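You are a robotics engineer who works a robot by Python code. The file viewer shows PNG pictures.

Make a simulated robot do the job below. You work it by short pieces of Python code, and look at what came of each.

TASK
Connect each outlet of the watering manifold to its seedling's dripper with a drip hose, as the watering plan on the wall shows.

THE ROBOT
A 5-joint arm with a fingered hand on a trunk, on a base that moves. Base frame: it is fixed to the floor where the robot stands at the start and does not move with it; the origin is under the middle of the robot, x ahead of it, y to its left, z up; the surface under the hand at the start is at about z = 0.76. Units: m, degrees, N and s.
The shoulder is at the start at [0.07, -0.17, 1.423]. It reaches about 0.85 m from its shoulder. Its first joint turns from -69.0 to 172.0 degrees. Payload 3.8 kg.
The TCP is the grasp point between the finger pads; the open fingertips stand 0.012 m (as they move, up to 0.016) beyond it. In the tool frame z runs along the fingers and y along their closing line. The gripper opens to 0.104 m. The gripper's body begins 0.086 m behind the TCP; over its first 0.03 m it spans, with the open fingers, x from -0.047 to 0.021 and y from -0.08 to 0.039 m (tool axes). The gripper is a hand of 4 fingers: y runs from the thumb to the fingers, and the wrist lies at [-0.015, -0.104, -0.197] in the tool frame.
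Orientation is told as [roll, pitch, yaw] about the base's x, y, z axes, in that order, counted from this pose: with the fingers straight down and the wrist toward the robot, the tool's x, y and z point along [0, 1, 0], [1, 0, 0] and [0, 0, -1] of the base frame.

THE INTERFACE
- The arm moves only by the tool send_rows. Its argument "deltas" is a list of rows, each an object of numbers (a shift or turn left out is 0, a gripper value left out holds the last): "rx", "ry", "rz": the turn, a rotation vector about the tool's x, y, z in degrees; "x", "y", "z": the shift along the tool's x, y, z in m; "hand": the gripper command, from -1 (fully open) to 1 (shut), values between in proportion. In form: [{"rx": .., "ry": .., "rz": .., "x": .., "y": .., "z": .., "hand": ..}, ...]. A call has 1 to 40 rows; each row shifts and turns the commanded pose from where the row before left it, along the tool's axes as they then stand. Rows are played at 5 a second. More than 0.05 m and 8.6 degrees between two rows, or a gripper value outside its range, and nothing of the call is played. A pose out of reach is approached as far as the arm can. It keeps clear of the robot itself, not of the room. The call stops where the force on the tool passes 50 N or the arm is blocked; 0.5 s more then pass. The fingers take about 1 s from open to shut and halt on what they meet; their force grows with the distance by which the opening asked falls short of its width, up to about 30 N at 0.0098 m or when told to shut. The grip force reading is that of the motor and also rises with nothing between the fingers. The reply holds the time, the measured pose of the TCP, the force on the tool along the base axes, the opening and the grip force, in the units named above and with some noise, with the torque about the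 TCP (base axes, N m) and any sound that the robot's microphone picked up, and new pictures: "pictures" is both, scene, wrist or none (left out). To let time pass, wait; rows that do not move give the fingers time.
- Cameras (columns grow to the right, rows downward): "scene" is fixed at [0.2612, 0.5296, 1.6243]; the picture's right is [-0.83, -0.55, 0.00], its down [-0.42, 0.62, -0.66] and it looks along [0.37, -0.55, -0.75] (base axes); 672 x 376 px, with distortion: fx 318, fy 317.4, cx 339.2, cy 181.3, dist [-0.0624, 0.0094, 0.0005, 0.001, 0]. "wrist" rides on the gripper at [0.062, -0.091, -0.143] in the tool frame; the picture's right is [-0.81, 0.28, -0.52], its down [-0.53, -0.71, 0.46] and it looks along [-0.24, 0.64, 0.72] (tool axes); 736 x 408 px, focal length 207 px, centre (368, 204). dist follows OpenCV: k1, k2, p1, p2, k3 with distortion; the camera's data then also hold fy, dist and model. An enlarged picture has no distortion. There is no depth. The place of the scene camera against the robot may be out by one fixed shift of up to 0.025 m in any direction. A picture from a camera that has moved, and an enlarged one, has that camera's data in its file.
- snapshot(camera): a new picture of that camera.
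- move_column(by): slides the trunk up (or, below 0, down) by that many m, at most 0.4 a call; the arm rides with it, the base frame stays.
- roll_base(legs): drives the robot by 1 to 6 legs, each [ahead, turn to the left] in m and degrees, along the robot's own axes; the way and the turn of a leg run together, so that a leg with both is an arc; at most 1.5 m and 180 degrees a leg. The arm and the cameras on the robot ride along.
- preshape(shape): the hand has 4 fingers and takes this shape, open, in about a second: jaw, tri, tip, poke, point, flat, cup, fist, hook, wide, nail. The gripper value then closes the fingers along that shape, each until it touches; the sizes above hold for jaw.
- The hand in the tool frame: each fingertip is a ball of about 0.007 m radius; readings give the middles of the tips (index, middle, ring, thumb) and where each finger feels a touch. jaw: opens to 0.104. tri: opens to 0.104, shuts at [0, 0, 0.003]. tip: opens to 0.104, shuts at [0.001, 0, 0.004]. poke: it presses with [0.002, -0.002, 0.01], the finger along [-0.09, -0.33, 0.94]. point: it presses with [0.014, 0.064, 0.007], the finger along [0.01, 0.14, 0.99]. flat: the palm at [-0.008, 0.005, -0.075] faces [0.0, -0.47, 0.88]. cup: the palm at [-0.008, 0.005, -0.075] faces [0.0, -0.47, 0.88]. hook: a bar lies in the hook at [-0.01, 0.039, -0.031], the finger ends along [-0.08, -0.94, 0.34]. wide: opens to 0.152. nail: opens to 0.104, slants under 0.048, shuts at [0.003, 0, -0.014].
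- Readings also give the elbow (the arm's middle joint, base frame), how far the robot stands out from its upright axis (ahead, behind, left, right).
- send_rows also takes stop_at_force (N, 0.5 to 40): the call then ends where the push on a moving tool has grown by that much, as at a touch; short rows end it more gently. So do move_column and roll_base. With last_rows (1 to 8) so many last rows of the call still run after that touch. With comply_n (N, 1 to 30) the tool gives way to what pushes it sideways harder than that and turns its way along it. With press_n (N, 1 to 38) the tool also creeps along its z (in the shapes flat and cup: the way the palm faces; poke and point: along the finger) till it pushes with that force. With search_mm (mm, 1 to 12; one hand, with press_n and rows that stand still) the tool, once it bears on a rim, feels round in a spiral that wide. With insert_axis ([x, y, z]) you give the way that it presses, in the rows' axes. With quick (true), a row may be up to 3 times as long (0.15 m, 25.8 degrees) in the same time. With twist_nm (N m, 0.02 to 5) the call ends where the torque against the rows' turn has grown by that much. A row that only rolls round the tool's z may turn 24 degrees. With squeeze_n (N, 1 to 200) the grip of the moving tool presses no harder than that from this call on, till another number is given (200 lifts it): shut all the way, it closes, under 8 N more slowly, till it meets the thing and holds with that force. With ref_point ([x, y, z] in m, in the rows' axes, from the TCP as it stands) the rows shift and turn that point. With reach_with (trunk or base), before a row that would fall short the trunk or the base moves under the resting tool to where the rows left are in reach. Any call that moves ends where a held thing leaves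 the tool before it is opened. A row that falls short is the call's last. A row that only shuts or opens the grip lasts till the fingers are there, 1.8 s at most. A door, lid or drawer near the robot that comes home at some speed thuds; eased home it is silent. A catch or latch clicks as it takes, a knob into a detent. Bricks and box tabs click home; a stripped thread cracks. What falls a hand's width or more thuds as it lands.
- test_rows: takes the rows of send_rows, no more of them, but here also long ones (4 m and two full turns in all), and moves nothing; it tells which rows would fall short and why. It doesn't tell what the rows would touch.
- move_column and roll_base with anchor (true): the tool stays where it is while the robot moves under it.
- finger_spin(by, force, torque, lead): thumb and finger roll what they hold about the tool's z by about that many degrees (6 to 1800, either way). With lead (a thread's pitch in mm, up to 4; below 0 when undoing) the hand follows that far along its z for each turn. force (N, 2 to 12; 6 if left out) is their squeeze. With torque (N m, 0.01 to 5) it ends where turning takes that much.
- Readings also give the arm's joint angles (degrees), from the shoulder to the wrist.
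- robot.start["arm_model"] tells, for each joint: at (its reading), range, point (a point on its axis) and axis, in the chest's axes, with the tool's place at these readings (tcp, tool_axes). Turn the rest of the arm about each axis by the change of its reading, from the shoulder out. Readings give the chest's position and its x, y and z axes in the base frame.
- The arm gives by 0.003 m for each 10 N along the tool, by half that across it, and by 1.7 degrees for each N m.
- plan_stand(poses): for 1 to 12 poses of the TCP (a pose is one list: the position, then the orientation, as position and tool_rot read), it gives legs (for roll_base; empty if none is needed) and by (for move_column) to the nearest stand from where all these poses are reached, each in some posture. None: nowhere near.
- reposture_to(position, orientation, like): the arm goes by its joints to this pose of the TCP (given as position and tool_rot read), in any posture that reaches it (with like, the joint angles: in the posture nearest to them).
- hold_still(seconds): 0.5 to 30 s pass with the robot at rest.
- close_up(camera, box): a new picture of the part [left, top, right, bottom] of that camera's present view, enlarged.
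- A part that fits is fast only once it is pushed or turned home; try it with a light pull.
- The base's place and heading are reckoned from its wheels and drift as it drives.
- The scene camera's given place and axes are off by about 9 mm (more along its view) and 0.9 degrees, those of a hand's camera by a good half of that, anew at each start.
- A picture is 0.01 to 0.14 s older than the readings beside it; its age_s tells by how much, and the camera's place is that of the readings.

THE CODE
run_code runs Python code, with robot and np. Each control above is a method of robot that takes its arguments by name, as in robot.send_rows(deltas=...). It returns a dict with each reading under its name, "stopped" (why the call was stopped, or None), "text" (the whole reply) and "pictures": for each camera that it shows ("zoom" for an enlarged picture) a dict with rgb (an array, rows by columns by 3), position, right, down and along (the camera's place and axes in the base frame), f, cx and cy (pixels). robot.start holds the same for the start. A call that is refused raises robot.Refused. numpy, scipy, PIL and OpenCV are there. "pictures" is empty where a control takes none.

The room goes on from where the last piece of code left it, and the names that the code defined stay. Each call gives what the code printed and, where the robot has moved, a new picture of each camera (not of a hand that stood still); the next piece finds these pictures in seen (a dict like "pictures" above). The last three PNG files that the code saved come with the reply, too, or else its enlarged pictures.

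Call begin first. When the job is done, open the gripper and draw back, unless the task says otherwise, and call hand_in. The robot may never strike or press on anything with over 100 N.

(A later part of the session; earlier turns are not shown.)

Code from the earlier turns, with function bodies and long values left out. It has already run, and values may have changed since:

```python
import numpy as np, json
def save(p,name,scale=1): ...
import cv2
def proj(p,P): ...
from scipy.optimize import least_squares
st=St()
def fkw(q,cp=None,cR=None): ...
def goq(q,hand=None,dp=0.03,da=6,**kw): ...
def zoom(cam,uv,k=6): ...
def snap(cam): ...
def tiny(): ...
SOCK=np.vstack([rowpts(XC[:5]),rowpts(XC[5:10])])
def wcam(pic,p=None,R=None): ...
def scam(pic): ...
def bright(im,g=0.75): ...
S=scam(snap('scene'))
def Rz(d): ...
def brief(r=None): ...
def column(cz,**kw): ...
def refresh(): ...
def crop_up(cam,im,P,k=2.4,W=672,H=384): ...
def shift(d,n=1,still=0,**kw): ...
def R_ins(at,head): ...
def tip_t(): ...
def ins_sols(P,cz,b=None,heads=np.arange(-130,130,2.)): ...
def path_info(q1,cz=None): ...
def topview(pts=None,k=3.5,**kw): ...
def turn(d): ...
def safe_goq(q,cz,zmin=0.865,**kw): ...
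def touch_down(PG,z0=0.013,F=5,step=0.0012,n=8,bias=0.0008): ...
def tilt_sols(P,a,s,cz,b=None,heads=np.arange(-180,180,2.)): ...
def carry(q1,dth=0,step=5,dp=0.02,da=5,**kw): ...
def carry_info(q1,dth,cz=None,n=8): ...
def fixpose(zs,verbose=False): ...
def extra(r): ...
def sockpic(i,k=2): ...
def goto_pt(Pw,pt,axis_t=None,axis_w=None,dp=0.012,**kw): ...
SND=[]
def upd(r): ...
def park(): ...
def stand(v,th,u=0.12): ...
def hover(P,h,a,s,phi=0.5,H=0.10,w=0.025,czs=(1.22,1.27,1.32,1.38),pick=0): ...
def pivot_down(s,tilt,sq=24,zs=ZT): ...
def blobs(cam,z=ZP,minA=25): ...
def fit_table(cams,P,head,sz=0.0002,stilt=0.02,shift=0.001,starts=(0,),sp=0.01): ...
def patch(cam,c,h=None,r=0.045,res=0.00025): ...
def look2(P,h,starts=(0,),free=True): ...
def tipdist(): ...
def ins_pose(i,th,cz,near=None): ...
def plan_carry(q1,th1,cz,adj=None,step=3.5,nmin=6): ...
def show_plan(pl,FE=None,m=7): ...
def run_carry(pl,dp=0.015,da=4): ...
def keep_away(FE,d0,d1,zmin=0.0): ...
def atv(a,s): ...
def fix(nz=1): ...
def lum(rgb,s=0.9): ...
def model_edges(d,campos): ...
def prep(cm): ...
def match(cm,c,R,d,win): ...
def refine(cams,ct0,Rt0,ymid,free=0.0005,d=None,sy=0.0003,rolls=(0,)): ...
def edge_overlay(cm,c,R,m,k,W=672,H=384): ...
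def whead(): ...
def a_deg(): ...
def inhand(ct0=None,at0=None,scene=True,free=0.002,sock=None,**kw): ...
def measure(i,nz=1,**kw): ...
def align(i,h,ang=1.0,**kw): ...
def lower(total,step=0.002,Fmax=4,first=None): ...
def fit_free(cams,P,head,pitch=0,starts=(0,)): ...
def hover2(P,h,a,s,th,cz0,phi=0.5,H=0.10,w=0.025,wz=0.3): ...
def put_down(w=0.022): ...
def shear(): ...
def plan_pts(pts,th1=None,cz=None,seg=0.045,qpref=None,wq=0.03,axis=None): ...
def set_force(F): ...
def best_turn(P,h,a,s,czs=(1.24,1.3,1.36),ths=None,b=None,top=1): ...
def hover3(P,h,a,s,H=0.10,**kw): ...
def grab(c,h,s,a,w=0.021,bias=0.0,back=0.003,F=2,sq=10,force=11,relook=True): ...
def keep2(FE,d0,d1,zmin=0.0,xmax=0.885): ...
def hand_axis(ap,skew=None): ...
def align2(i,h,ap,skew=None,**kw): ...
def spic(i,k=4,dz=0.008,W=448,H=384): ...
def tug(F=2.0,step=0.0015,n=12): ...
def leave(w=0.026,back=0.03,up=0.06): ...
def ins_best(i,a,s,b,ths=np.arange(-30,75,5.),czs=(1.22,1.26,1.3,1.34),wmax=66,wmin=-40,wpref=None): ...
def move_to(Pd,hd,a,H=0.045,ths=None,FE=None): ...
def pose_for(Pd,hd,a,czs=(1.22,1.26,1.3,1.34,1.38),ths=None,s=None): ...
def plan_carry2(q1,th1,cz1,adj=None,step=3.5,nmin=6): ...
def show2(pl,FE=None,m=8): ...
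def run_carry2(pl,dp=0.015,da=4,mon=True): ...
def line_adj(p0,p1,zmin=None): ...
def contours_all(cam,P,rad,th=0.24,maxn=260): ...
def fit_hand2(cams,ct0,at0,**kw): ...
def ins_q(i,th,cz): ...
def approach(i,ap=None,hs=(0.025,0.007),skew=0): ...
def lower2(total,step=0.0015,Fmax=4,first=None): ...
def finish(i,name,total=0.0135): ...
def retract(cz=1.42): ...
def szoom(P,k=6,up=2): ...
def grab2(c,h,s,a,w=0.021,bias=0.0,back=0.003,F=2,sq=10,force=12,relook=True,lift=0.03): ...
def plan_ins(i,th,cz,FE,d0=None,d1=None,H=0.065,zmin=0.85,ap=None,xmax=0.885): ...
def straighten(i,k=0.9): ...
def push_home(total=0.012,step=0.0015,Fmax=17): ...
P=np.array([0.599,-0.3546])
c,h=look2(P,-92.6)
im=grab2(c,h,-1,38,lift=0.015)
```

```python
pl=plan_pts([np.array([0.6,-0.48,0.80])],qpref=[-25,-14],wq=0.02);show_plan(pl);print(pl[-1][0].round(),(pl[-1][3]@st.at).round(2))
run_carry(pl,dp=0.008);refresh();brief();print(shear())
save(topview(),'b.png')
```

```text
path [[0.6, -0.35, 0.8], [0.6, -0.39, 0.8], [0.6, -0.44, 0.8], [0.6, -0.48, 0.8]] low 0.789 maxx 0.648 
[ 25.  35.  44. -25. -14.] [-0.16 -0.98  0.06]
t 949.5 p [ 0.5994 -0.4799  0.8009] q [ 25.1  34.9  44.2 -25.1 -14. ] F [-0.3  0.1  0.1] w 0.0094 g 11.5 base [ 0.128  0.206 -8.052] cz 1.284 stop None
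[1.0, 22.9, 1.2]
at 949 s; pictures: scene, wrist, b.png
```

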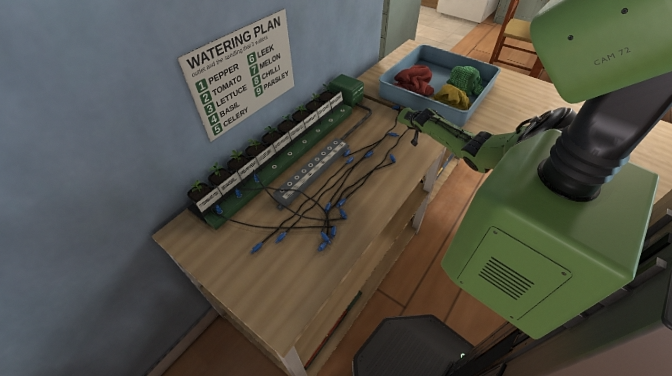

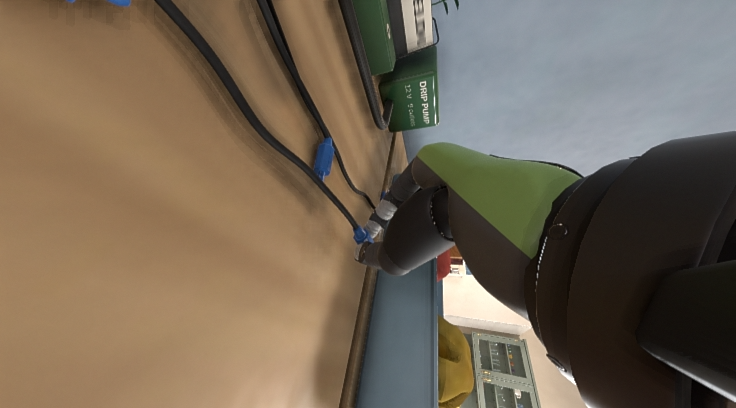

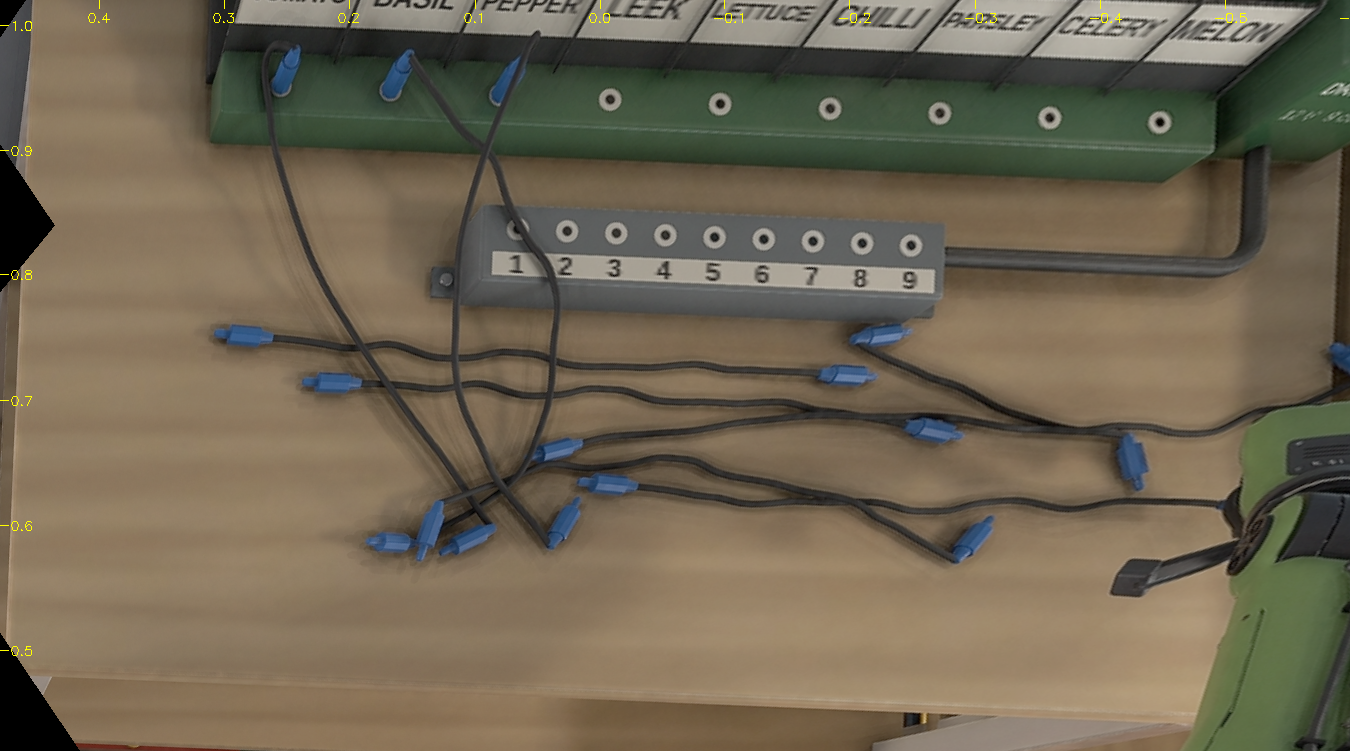

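```python
im=inhand(np.array([-0.001,0,0.006]),atv(35,-1),scene=False,ssk=0.03)
if st.fit['inl']<0.25: st.ct,st.at=np.array([0,0,0.006]),atv(33,-1)
pl=plan_ins(12,15,1.23,np.array([0.633,-0.005]),d0=0.465,d1=0.33,zmin=0.86,H=0.065,xmax=0.89,ap=32)
run_carry2(pl);refresh();brief();print(shear())
im=measure(12,ssk=0.04);save(im,'a.png')
```

```text
inhand ct [-0.6  0.3  7.1] a 36.2 skew -0.2 sh [0. 0. 0.] inl 0.40 out 0.00 [452] dist 22.9 g 11.5
[ 25.  22.  60. -24.  92.] 37
path [[0.6, -0.48, 0.8], [0.65, -0.46, 0.86], [0.7, -0.44, 0.86], [0.75, -0.41, 0.86], [0.8, -0.38, 0.86], [0.85, -0.33, 0.87], [0.88, -0.27, 0.87], [0.89, -0.2, 0.86], [0.89, -0.13, 0.86], [0.91, -0.05, 0.87], [0.91, 0.01, 0.89]] low 0.792 maxx 0.920 [0.48, 0.45, 0.44, 0.42, 0.41, 0.38, 0.36, 0.32, 0.28, 0.28, 0.28]
t 975.6 p [0.9135 0.0078 0.8897] q [ 25.2  22.3  59.9 -23.6  91.7] F [-0.3  0.2  0.2] w 0.0099 g 11.9 base [ 0.127  0.205 15.087] cz 1.296 stop None
[1.8, 23.5, 0.4]
fixpose: few rings 0
inhand ct [-1.2 -0.2  6.2] a 28.1 skew 4.2 sh [ 0.4  4.7 -0. ] inl 0.22 out 0.00 [296, 118] dist 23.5 g 11.8
tip-sock mm [ 1.2  1.4 65.4] tilt [-0.6 -5.6] F [-0.1 -0.   0.1] w 37
at 976 s; pictures: scene, wrist, a.png
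```

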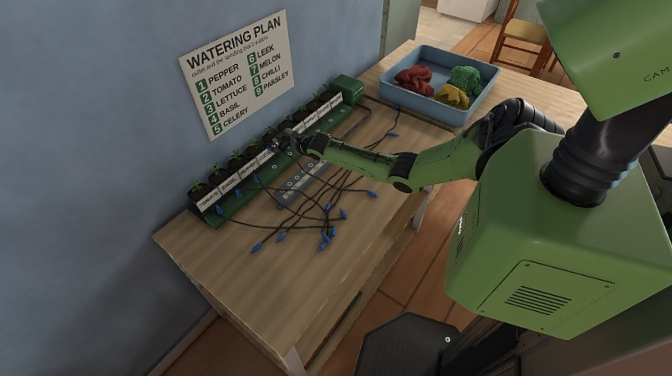

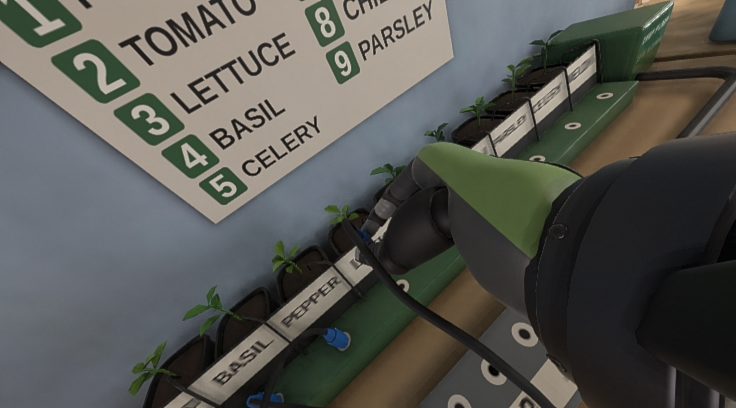

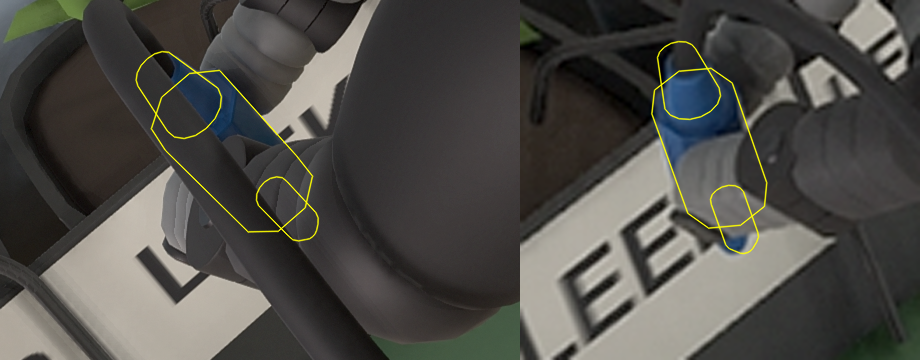

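```python
st.ct,st.at=np.array([-0.0006,0,0.007]),atv(34,-1)
im=measure(12,nz=3,ssk=0.03);save(im,'a.png')
```

```text
fix [16, 17] [ 0.4  3.7 -0.2] [-0.02 -0.    0.07] res 0.35
inhand ct [-1.2 -0.2  6.6] a 27.9 skew 3.2 sh [ 0.1  0.3 -0.1] inl 0.23 out 0.00 [284, 120] dist 23.5 g 11.7
tip-sock mm [ 1.2  1.4 65. ] tilt [-1.3 -4.9] F [-0.  -0.2  0.2] w 37
at 977 s; pictures: scene, wrist, a.png
```

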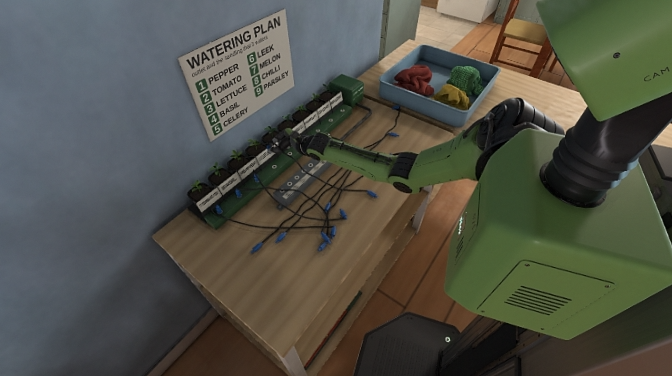

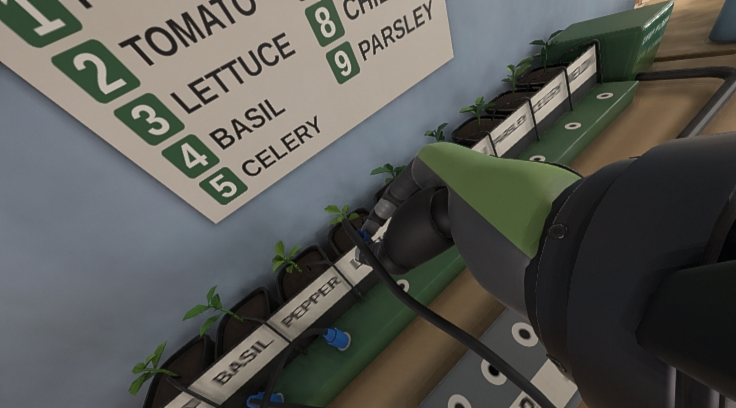

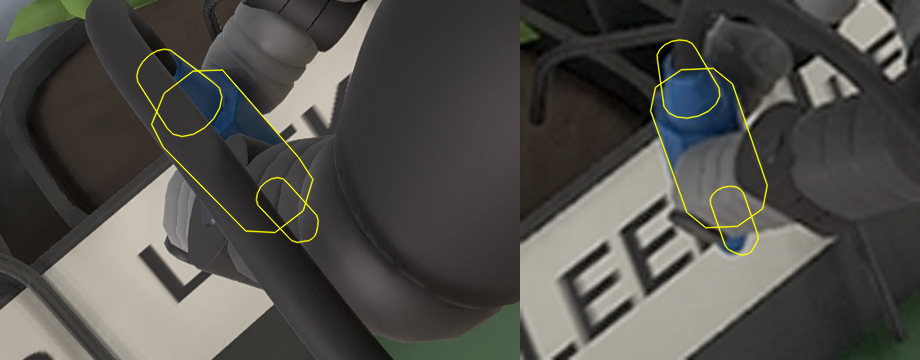

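```python
def approach(i,ap=None,hs=(0.025,0.007),skew=0,nz=3,ssk=0.03):
    for hh in hs:
        a=ap if ap else max(a_deg(),33 if st.s<0 else 24)
        h0=(st.p+st.R@tip_t()-SOCK[i])[2]
        align2(i,h0,a,skew=skew);column(st.cp[2]-(h0-hh))
        im=measure(i,nz=nz,ssk=ssk)
    print(shear());return im
def spic2(i,k=4):
    """scene view with the line straight above the hole (marks each 5 mm)"""
    P=SOCK[i]+[0,0,0.008];z=scam(zoom('scene',proj(S,P),6));im=crop_up(z,bright(z['rgb']),P,k=k,W=448,H=384).copy()
    u=proj(z,P).astype(int);w,h=int(448/2/k),int(384/2/k);u=np.clip(u,[w,h],[z['rgb'].shape[1]-w,z['rgb'].shape[0]-h])
    ht=(st.p+st.R@tip_t()-SOCK[i])[2]
    for hh,col in ((0,(255,255,0)),(ht,(255,0,0))):
        v=(proj(z,SOCK[i]+[0,0,hh])-(u-[w,h]))*[224/w,192/h];cv2.circle(im,(int(v[0]),int(v[1])),2,col,-1)
    return im
im=approach(12);save(im,'a.png');save(np.hstack([spic2(12),sockpic(12,1)]),'b.png')
```

```text
fix [2, 15, 16, 17] [-0.1  3.4 -0.3] [-0.02  0.    0.28] res 0.12
inhand ct [-0.4 -0.1  7. ] a 30.9 skew 4.4 sh [-0.5  0.4 -0.2] inl 0.49 out 0.01 [382, 137] dist 22.9 g 12.1
tip-sock mm [ 0.2  1.3 25.3] tilt [ 0.9 -4.9] F [ 0.2  0.5 -0.4] w 37
fix [15, 16, 17] [-0.1  3.5 -0.3] [-0.02  0.    0.06] res 0.15
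inhand ct [-0.3  0.   7. ] a 30.8 skew 4.9 sh [0.3 0.3 0. ] inl 0.46 out 0.02 [375, 115] dist 22.9 g 12.5
tip-sock mm [ 1.3 -1.   7.6] tilt [ 1.2 -5.3] F [ 0.3  0.  -0.2] w 37
[1.8, 22.9, 1.3]
at 981 s; pictures: scene, wrist, a.png, b.png
```

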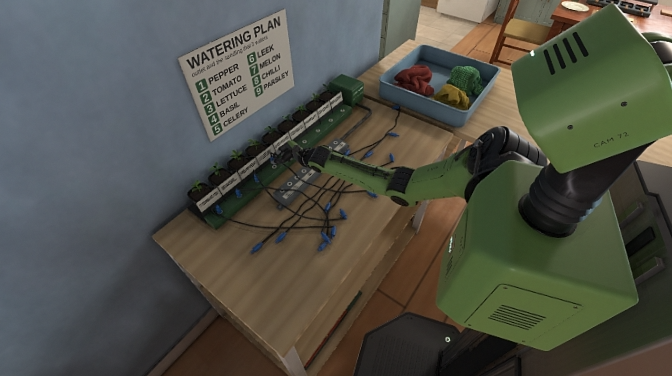

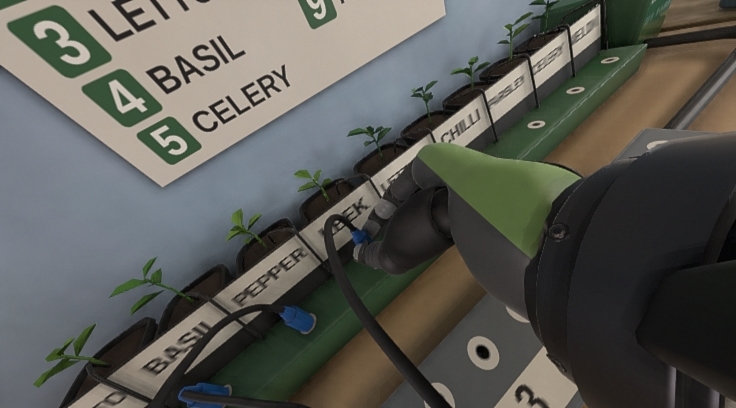

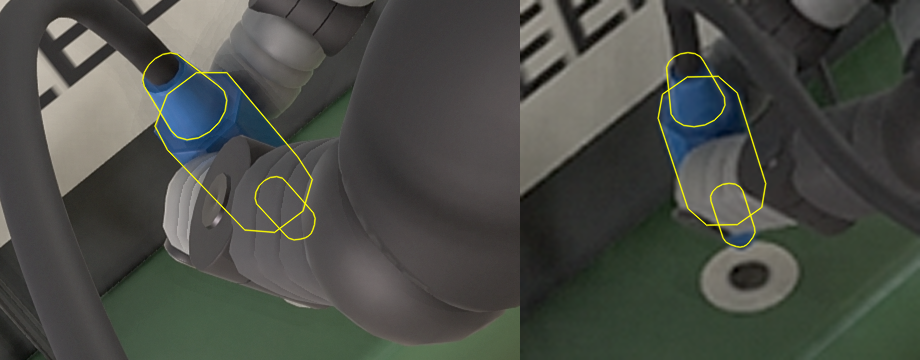

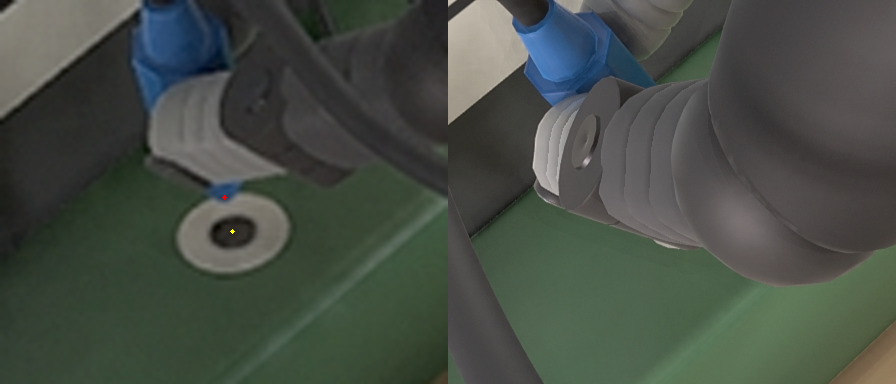

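```python
def enter(i,first=0.0045,total=0.0135):
    lower2(total,0.0015,4,first=first)
    im=measure(i,nz=3,ssk=0.03);print(shear(),[t is not None for t in st.r['touch']])
    d=(st.tip-SOCK[i])*1e3
    return im,(d[2]<-1.8 and np.hypot(d[0],d[1])<3)
im,ok=enter(12);save(im,'a.png')
if ok:
    straighten(12,0.7);print(finish(12,'E',0.0165))
save(np.hstack([spic(12,3),sockpic(12,1)]),'b.png')
```

```text
4.5:[-0.0, 0.2, -0.2]/23.1 6.0:[-0.0, 0.2, -0.2]/23.1 7.5:[-0.1, -0.2, 0.1]/23.1 9.0:[-0.3, 0.4, 0.7]/23.1 10.5:[-0.7, 0.7, 0.6]/22.5 12.0:[-0.2, -0.4, 1.5]/21.9 13.5:[0.8, -0.3, 1.6]/18.7 g 16.2
fix [15, 16, 17] [ 0.3  3.  -0.3] [-0.03  0.    0.18] res 0.20
inhand ct [-0.3 -0.1  5.5] a 33.0 skew -2.4 sh [ 0.6  0.8 -0. ] inl 0.43 out 0.00 [364, 122] dist 19.4 g 24.1
tip-sock mm [-1.1  1.6 -4.1] tilt [-1.2  1.8] F [ 1.1 -0.2  2.2] w 37
[1.3, 19.4, 0.0] [True, False, False, True]
straighten [ 0.4 -0.6 -0. ]
   997.2 heard: snap
1.5:[0.8, -0.8, 3.4]/18.7 3.0:[0.1, -0.4, 5.0]/18.7 4.5:[-0.3, -0.9, 6.2]/17.8 6.0:[0.1, -0.3, 7.0]/17.8 7.5:[-0.3, -0.7, 8.4]/17.8 9.0:[-0.8, -1.2, 9.6]/17.8 10.5:[0.2, -0.2, 7.8]/17.8 [2.2, 17.8, 1.5] [True, False, False, True]
tug [4.9, 3.1, 1.9, -1.1, -0.6, -1.5, -3.6] 
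F [-0.2  0.2 -0.2]
True
at 1011 s; pictures: scene, wrist, a.png, b.png
```

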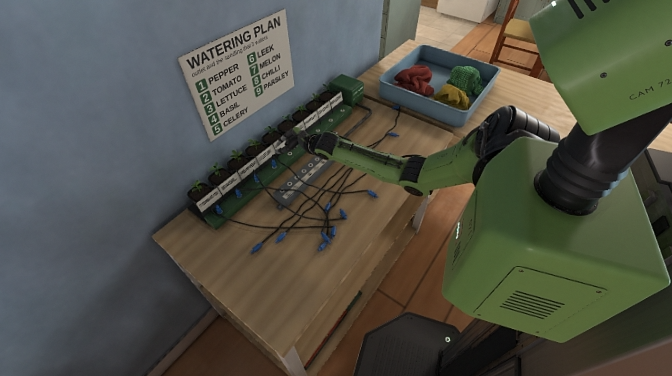

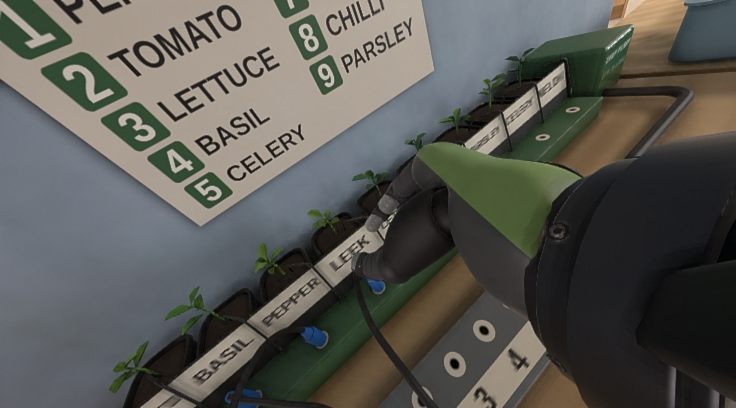

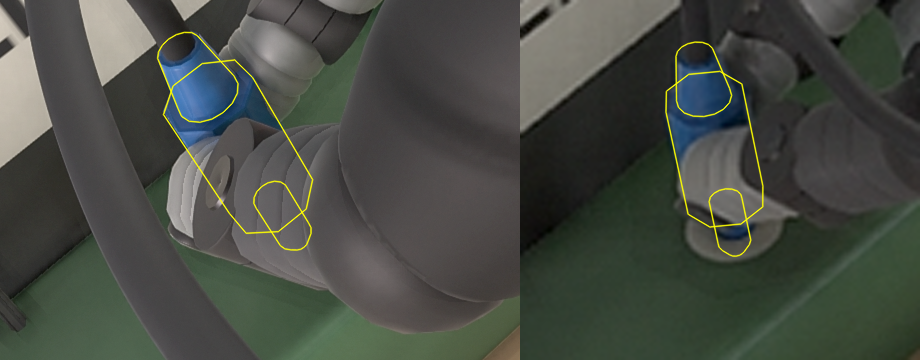

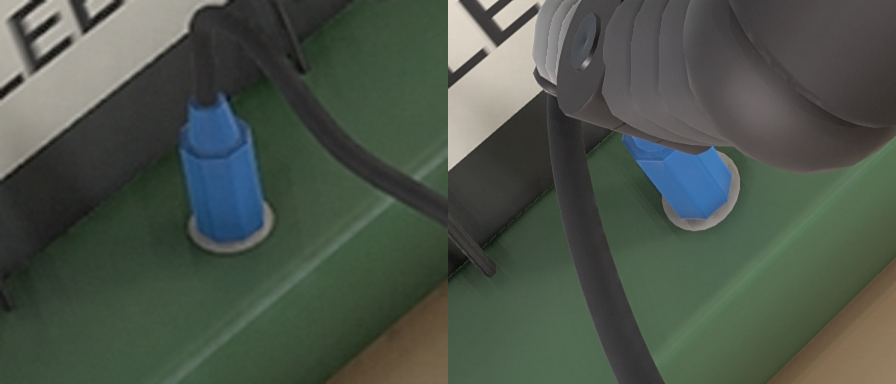

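```python
def aside(th=-12,cz=1.42):
    retract(cz)
    goq([9,28,67,-35,-10]);turn(th-st.base[2])
aside();brief()
def topv(**kw):
    return topview(pts=[(0.55,0.33,.76),(0.62,0.12,.76),(0.85,0.2,.76),(0.55,-0.15,.76),(0.8,-0.1,.76),(0.7,-0.48,.76)],**kw)
save(topview(),'b.png')
a=szoom([0.63,0.03],4.5,2);save(a,'a.png')
```

```text
t 1019.4 p [ 0.5421 -0.3724  0.8758] q [  8.7  28.   67.3 -34.7  -9.6] F [ 0.5  0.2 -0.3] w 0.0251 g 0.1 base [  0.128   0.205 -11.798] cz 1.420 stop None
at 1019 s; pictures: scene, wrist, b.png, a.png
```

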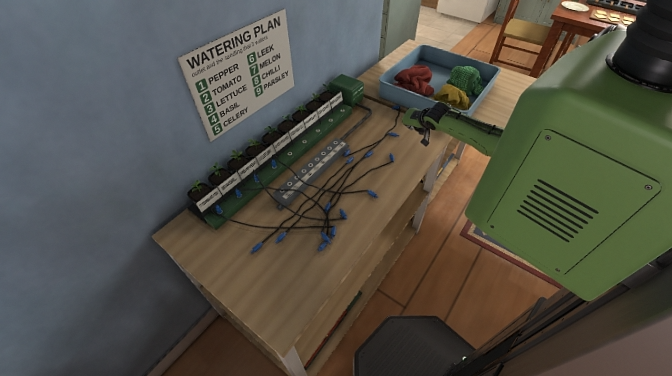

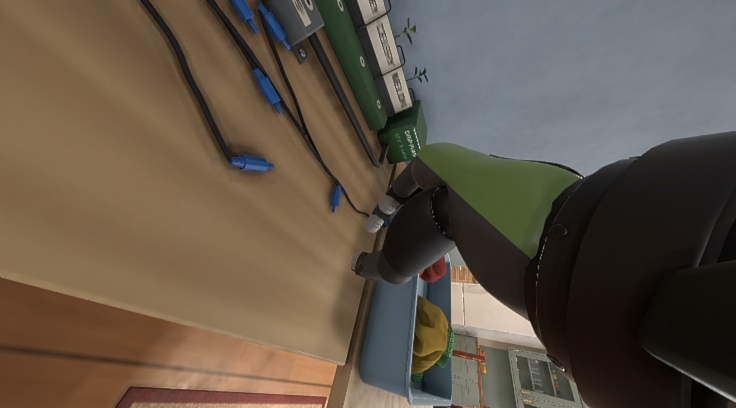

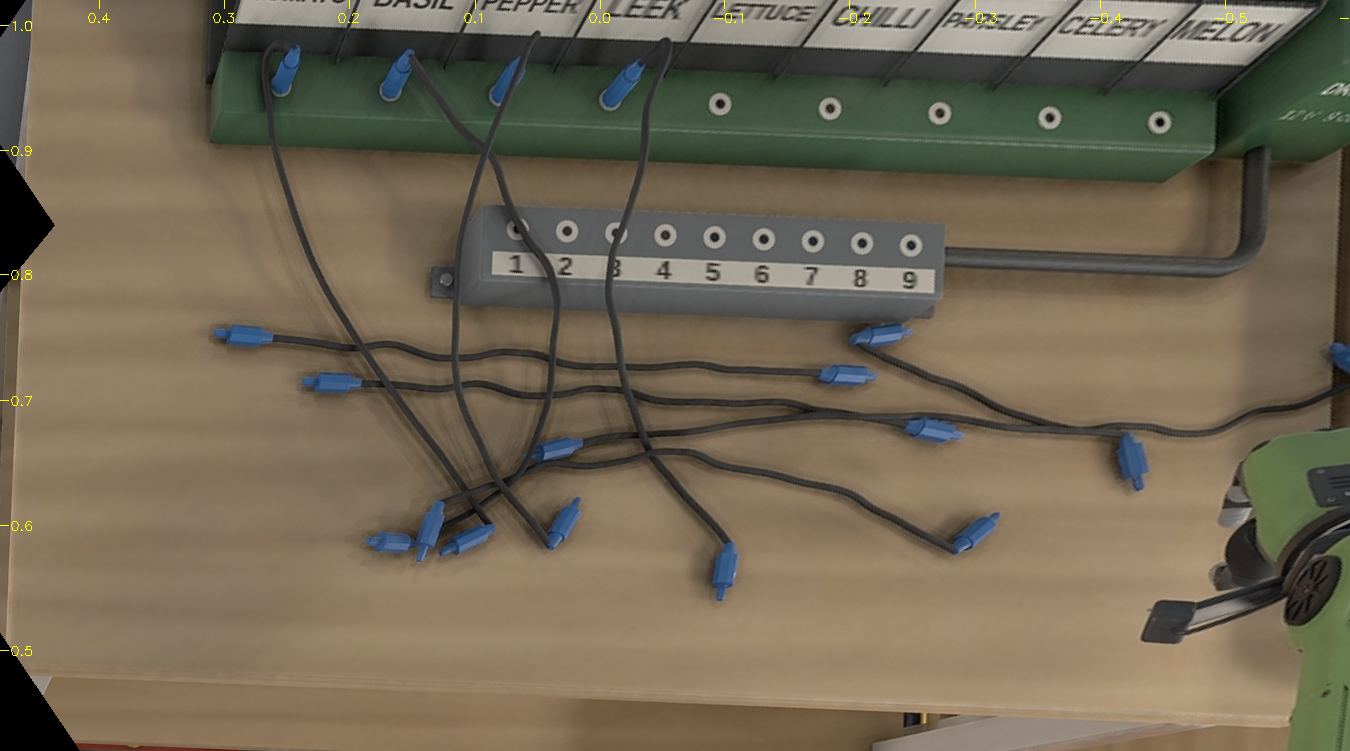

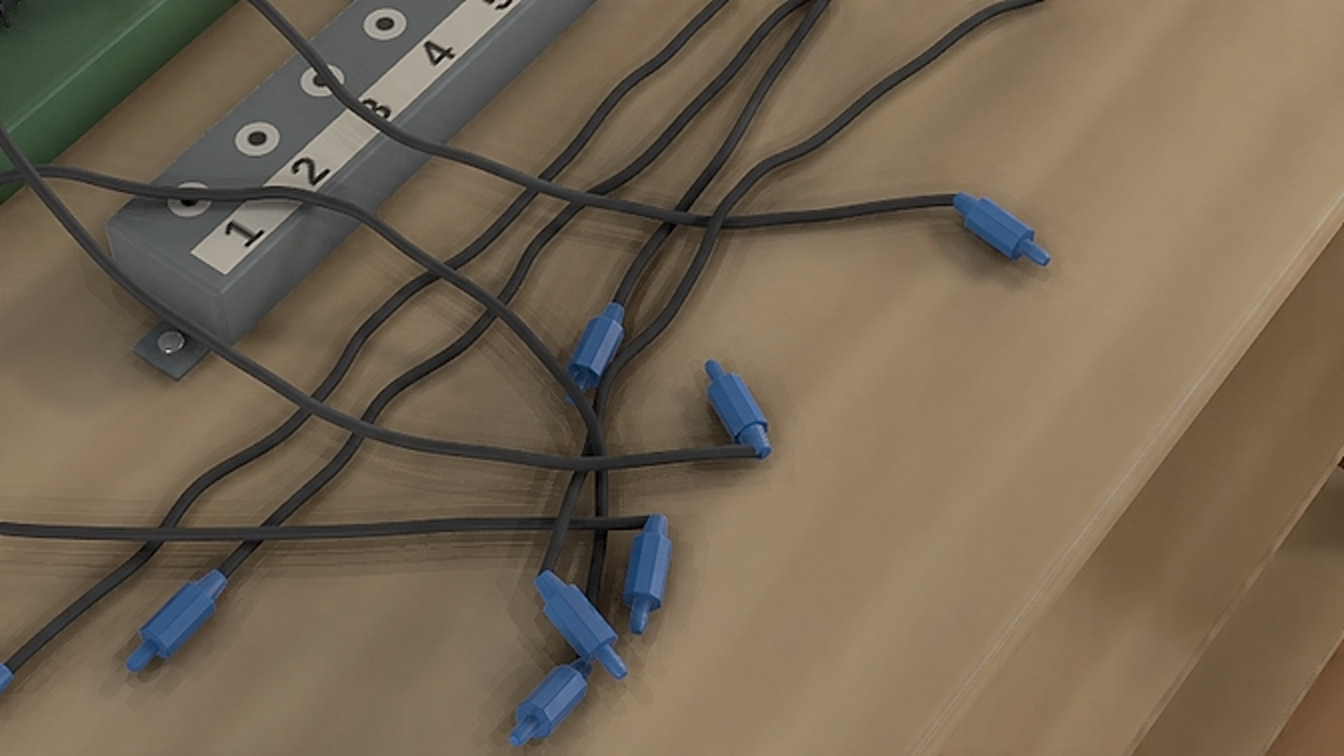

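```python
P=np.array([0.595,-0.30])
for a in (30,37,42): print(a,best_turn(P,-48,a,-1,czs=(1.22,1.26,1.3,1.34,1.38)))
hover3(P,-48,38,-1,czs=(1.22,1.26,1.3,1.34,1.38));brief()
c,h=look2(P,-48,starts=(0,15,-15));save(st.pz,'a.png')
```

```text
30 [(2.84, np.float64(25.0), 1.34, -49, array([-36.,  55.,  54.,  21.,  22.]))]
37 [(2.58, np.float64(16.0), 1.3, -47, array([-35.,  59.,  70.,   9.,  14.]))]
42 [(1.91, np.float64(16.0), 1.34, -49, array([-26.,  49.,  61.,  11.,   1.]))]
(2.18, np.float64(19.0), 1.34, -48, array([-30.,  52.,  60.,  14.,   9.]))
hover [ 0.128  0.204 18.762] [-29.9  51.8  60.7  12.7   8.1] 1.339 {'pos': 0.0, 'phi': 0.4865, 'skew': 0.1452, 'a': 38.4124, 'turn': 0.0}
t 1027.3 p [ 0.5947 -0.2976  0.8732] q [-29.5  51.4  60.3  12.8   7.6] F [-0.  -0.2 -0.1] w 0.0239 g 0.0 base [ 0.129  0.207 18.72 ] cz 1.441 stop None
plug [ 0.5921 -0.3013  0.765 ] head -50.4 pitch 0.3 inl 0.79
at 1027 s; pictures: scene, wrist, a.png
```

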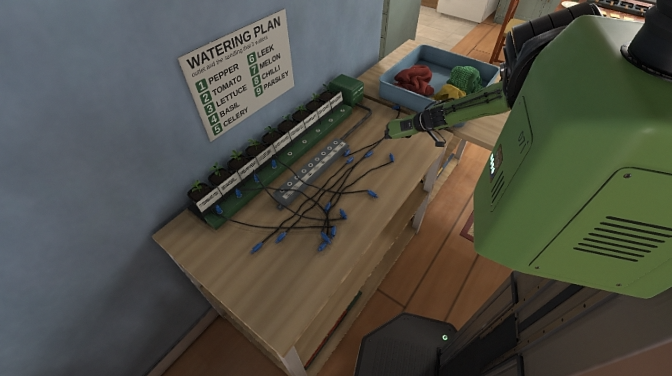

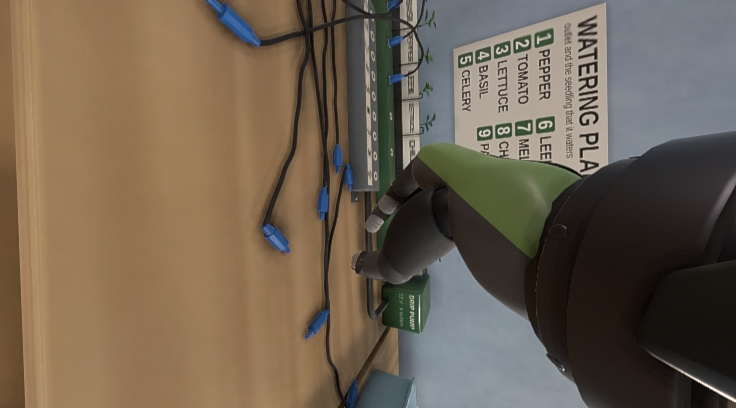

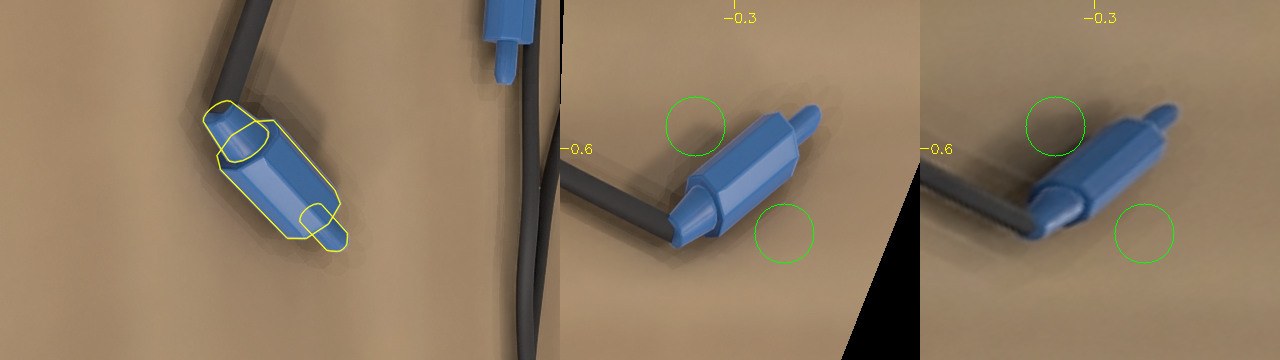

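```python
im=grab2(c,h,-1,38,lift=0.02);save(im,'a.png')
def drag_to(Pd,hd,a,H=0.04,ths=None,czs=(1.22,1.26,1.3,1.34,1.38),run=True,nmin=6):
    q,th,cz=pose_for(Pd,hd,a,czs=czs,ths=ths)
    p1=fkw(q,np.r_[st.cp[:2],cz+H],Rz(th-st.base[2])@st.cR)[0]
    pl=plan_carry2(q,th,cz+H,adj=line_adj(st.p.copy(),p1),nmin=nmin);show2(pl)
    if run: run_carry2(pl,dp=0.008);refresh();brief();print(shear())
    return pl
drag_to([0.6,-0.52],-85,38,ths=np.arange(-20,20,2.))
save(topview(),'b.png')
```

```text
relook [-2.2  1.   1.2] 0.7 inl 0.81
down [-0.6 -0.1  7.6] [-0.4  0.4  3.4] [True, False, False, True]
closed 9.9 [1.1, 23.1, -0.1] [0.8 1.1 3.6]
force 12.2 shear [0.1, 23.2, 3.0]
inhand ct [-0.4 -0.   6.6] a 37.8 skew 0.9 sh [0. 0. 0.] inl 0.52 out 0.00 [386] dist 23.2 g 12.1
[]
Traceback (most recent call last):
  File "code132", line 8, in <module>
    drag_to([0.6,-0.52],-85,38,ths=np.arange(-20,20,2.))
    ~~~~~~~^^^^^^^^^^^^^^^^^^^^^^^^^^^^^^^^^^^^^^^^^^^^^
  File "code132", line 3, in drag_to
    q,th,cz=pose_for(Pd,hd,a,czs=czs,ths=ths)
            ~~~~~~~~^^^^^^^^^^^^^^^^^^^^^^^^^
  File "code106", line 3, in pose_for
    o=best_turn(np.array(Pd),hd,a,s,czs=czs,ths=ths);print(o);_,th,cz,hh,q=o[0]
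                                                                           ~^^^
IndexError: list index out of range
at 1041 s; pictures: scene, wrist, a.png
```

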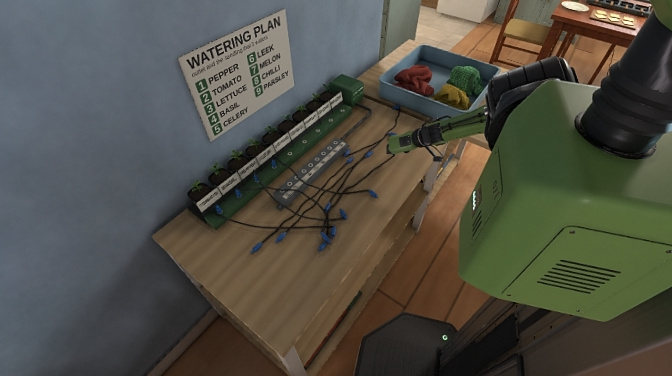

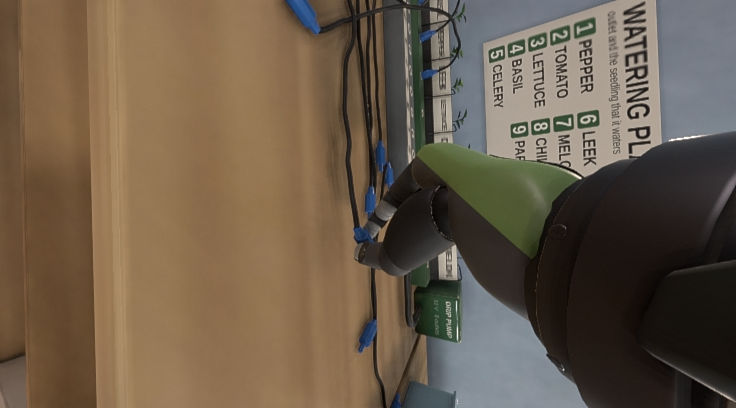

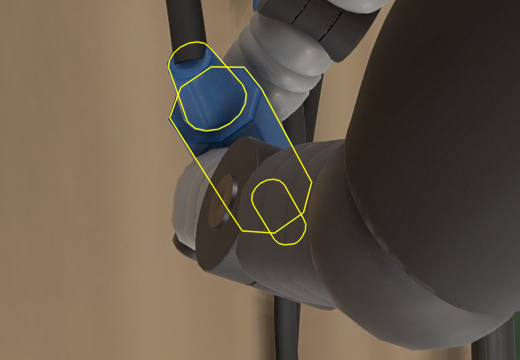

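```python
for th1 in (0,-6,-12):
    pl=plan_pts([np.array([0.57,-0.51,0.81])],th1=th1,qpref=[-5,-5],wq=0.02,seg=0.035);show_plan(pl);print(pl[-1][0].round(),(pl[-1][3]@st.at).round(2))
tiny()
```

```text
short 7 [ 0.57 -0.51  0.81] [ 0.5623 -0.4986  0.8216]
path [[0.59, -0.3, 0.81], [0.58, -0.33, 0.81], [0.58, -0.36, 0.81], [0.58, -0.42, 0.81], [0.57, -0.45, 0.81], [0.57, -0.48, 0.81], [0.56, -0.5, 0.82]] low 0.796 maxx 0.620 
[26. 40. 14.  1. -8.] [-0.15 -0.99  0.06]
short 7 [ 0.57 -0.51  0.81] [ 0.5602 -0.4964  0.8241]
path [[0.59, -0.3, 0.81], [0.58, -0.33, 0.81], [0.58, -0.36, 0.81], [0.58, -0.42, 0.81], [0.57, -0.45, 0.81], [0.57, -0.48, 0.81], [0.56, -0.5, 0.82]] low 0.796 maxx 0.617 
[31. 36. 14.  1. -8.] [-0.21 -0.98 -0.01]
short 7 [ 0.57 -0.51  0.81] [ 0.5571 -0.4931  0.8277]
path [[0.59, -0.3, 0.81], [0.58, -0.33, 0.81], [0.58, -0.36, 0.81], [0.58, -0.42, 0.81], [0.57, -0.45, 0.81], [0.57, -0.48, 0.81], [0.56, -0.49, 0.83]] low 0.796 maxx 0.612 
[35. 31. 14.  1. -9.] [-0.26 -0.96 -0.08]
at 1041 s; pictures: t.png
```

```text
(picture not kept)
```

```python
def q_at(p,th,cz,q0,wq=0.02):
    cp=np.r_[st.cp[:2],cz];cR=Rz(th-st.base[2])@st.cR;q0=np.array(q0,float)
    def f(x): return np.r_[fkw(x,cp,cR)[0]-p,np.radians(x-q0)*[.001,.001,.001,wq,wq]]
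    q=least_squares(f,q0,bounds=([-61,-14,14,-101,-161],[121,76,131,101,161]),x_scale=30).x
    e=np.linalg.norm(fkw(q,cp,cR)[0]-p)
    if e>0.003: print('q_at short',e)
    return q
def drag2(p,th,cz,q0,run=True,nmin=6,via=None):
    p=np.array(p,float);q=q_at(p,th,cz,q0);print(q.round(),(fkw(q,np.r_[st.cp[:2],cz],Rz(th-st.base[2])@st.cR)[1]@st.at).round(2))
    pl=plan_carry2(q,th,cz,adj=via or line_adj(st.p.copy(),p),nmin=nmin);show2(pl)
    if run: run_carry2(pl,dp=0.008);refresh();brief();print(shear())
    return pl
pl=drag2([0.58,-0.52,0.81],-2,1.29,[20,38,40,-15,-8],nmin=8)
save(topview(),'b.png')
```

```text
[ 17.  44.  39. -15.  -8.] [-0.1  -0.98  0.16]
path [[0.59, -0.3, 0.81], [0.59, -0.32, 0.81], [0.59, -0.35, 0.81], [0.58, -0.38, 0.81], [0.58, -0.44, 0.81], [0.58, -0.46, 0.81], [0.58, -0.49, 0.81], [0.58, -0.52, 0.81]] low 0.796 maxx 0.627 
t 1067.4 p [ 0.5791 -0.5202  0.8109] q [ 17.   43.8  40.1 -15.1  -7.6] F [-0.1 -0.2 -0.1] w 0.0084 g 11.8 base [ 0.128  0.205 -2.054] cz 1.291 stop None
[1.1, 23.0, 1.9]
at 1067 s; pictures: scene, wrist, b.png
```

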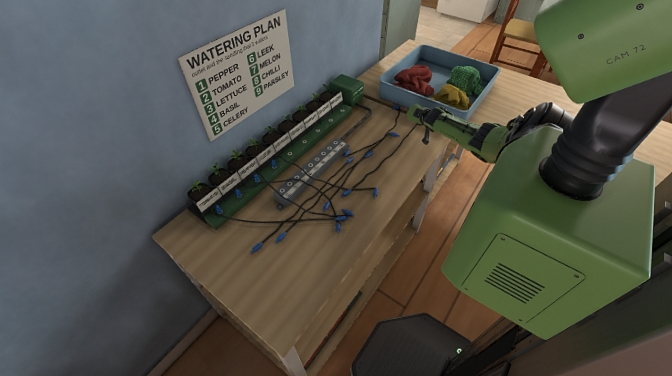

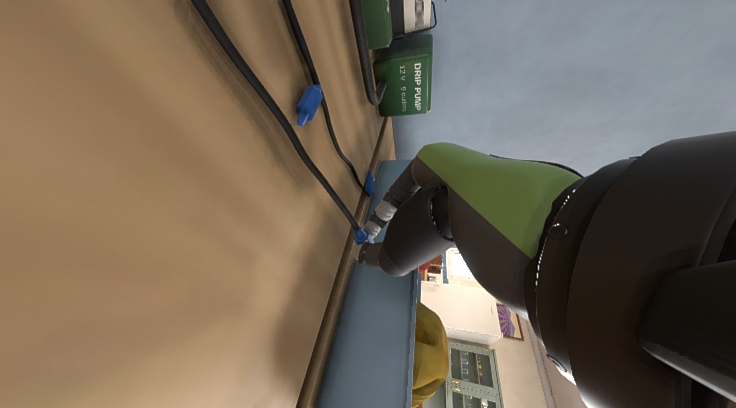

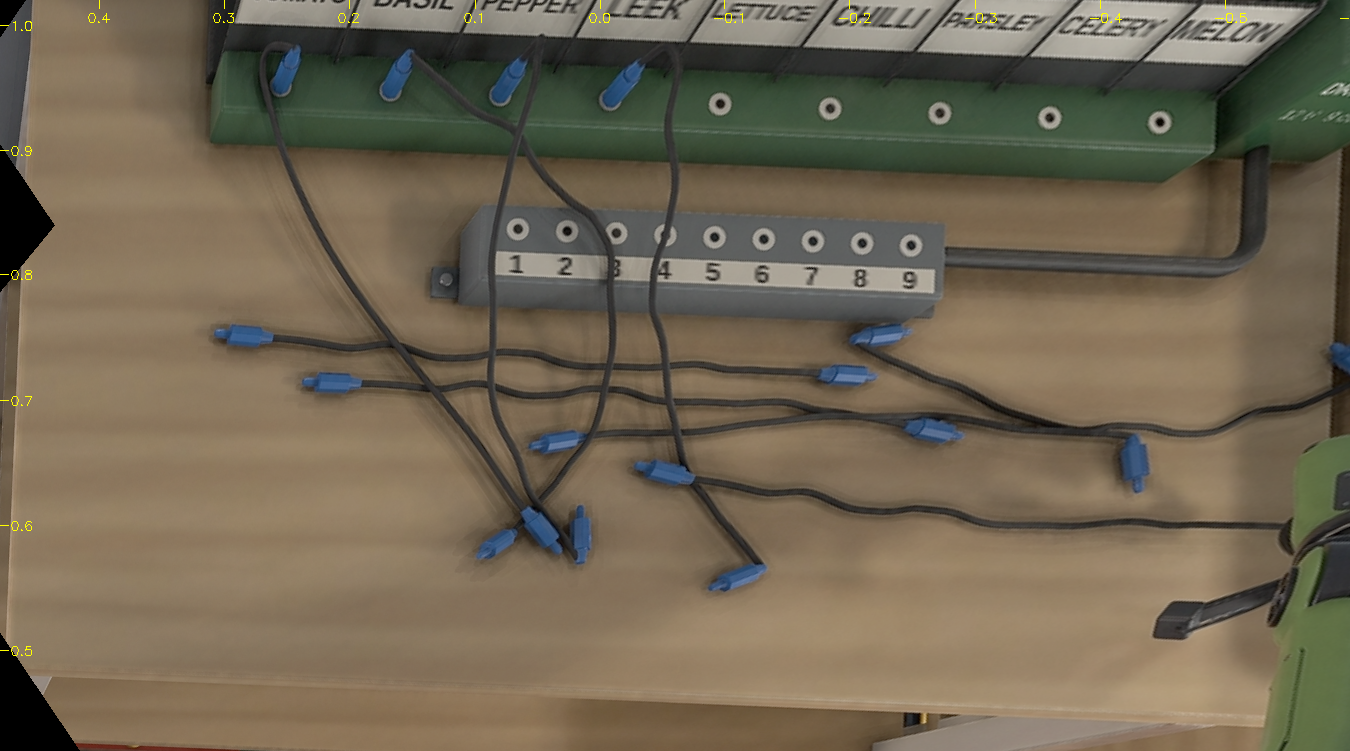

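```python
column(st.cp[2]+0.04)
pl=plan_ins(13,10,1.23,np.array([0.642,-0.05]),d0=0.48,d1=0.36,zmin=0.875,H=0.065,xmax=0.89,ap=34)
run_carry2(pl);refresh();brief();print(shear())
im=measure(13,nz=3,ssk=0.03);save(im,'a.png')
```

```text
[ 30.  23.  53. -23.  90.] 30
path [[0.58, -0.52, 0.85], [0.62, -0.52, 0.87], [0.66, -0.51, 0.88], [0.71, -0.48, 0.88], [0.75, -0.45, 0.89], [0.8, -0.4, 0.9], [0.85, -0.35, 0.9], [0.87, -0.3, 0.89], [0.89, -0.23, 0.88], [0.91, -0.15, 0.88], [0.91, -0.08, 0.89]] low 0.844 maxx 0.918 [0.47, 0.47, 0.46, 0.44, 0.41, 0.39, 0.36, 0.34, 0.31, 0.29, 0.27]
t 1097.6 p [ 0.9077 -0.0753  0.8919] q [ 29.8  22.7  53.2 -23.4  89.7] F [-0.1 -0.   0. ] w 0.0086 g 12.3 base [ 0.128  0.205 10.025] cz 1.297 stop None
[0.0, 23.4, 2.8]
fix [4, 5, 13, 17] [ 1.1  4.  -1.6] [-0.01  0.    0.33] res 0.17
inhand ct [-0.4 -0.1  6.9] a 35.5 skew -1.3 sh [0.5 0.2 0.1] inl 0.36 out 0.00 [381, 136] dist 23.4 g 11.6
tip-sock mm [ 1.4  5.3 66.2] tilt [0.5 1.7] F [ 0.3 -0.2  0.1] w 31
at 1098 s; pictures: scene, wrist, a.png
```

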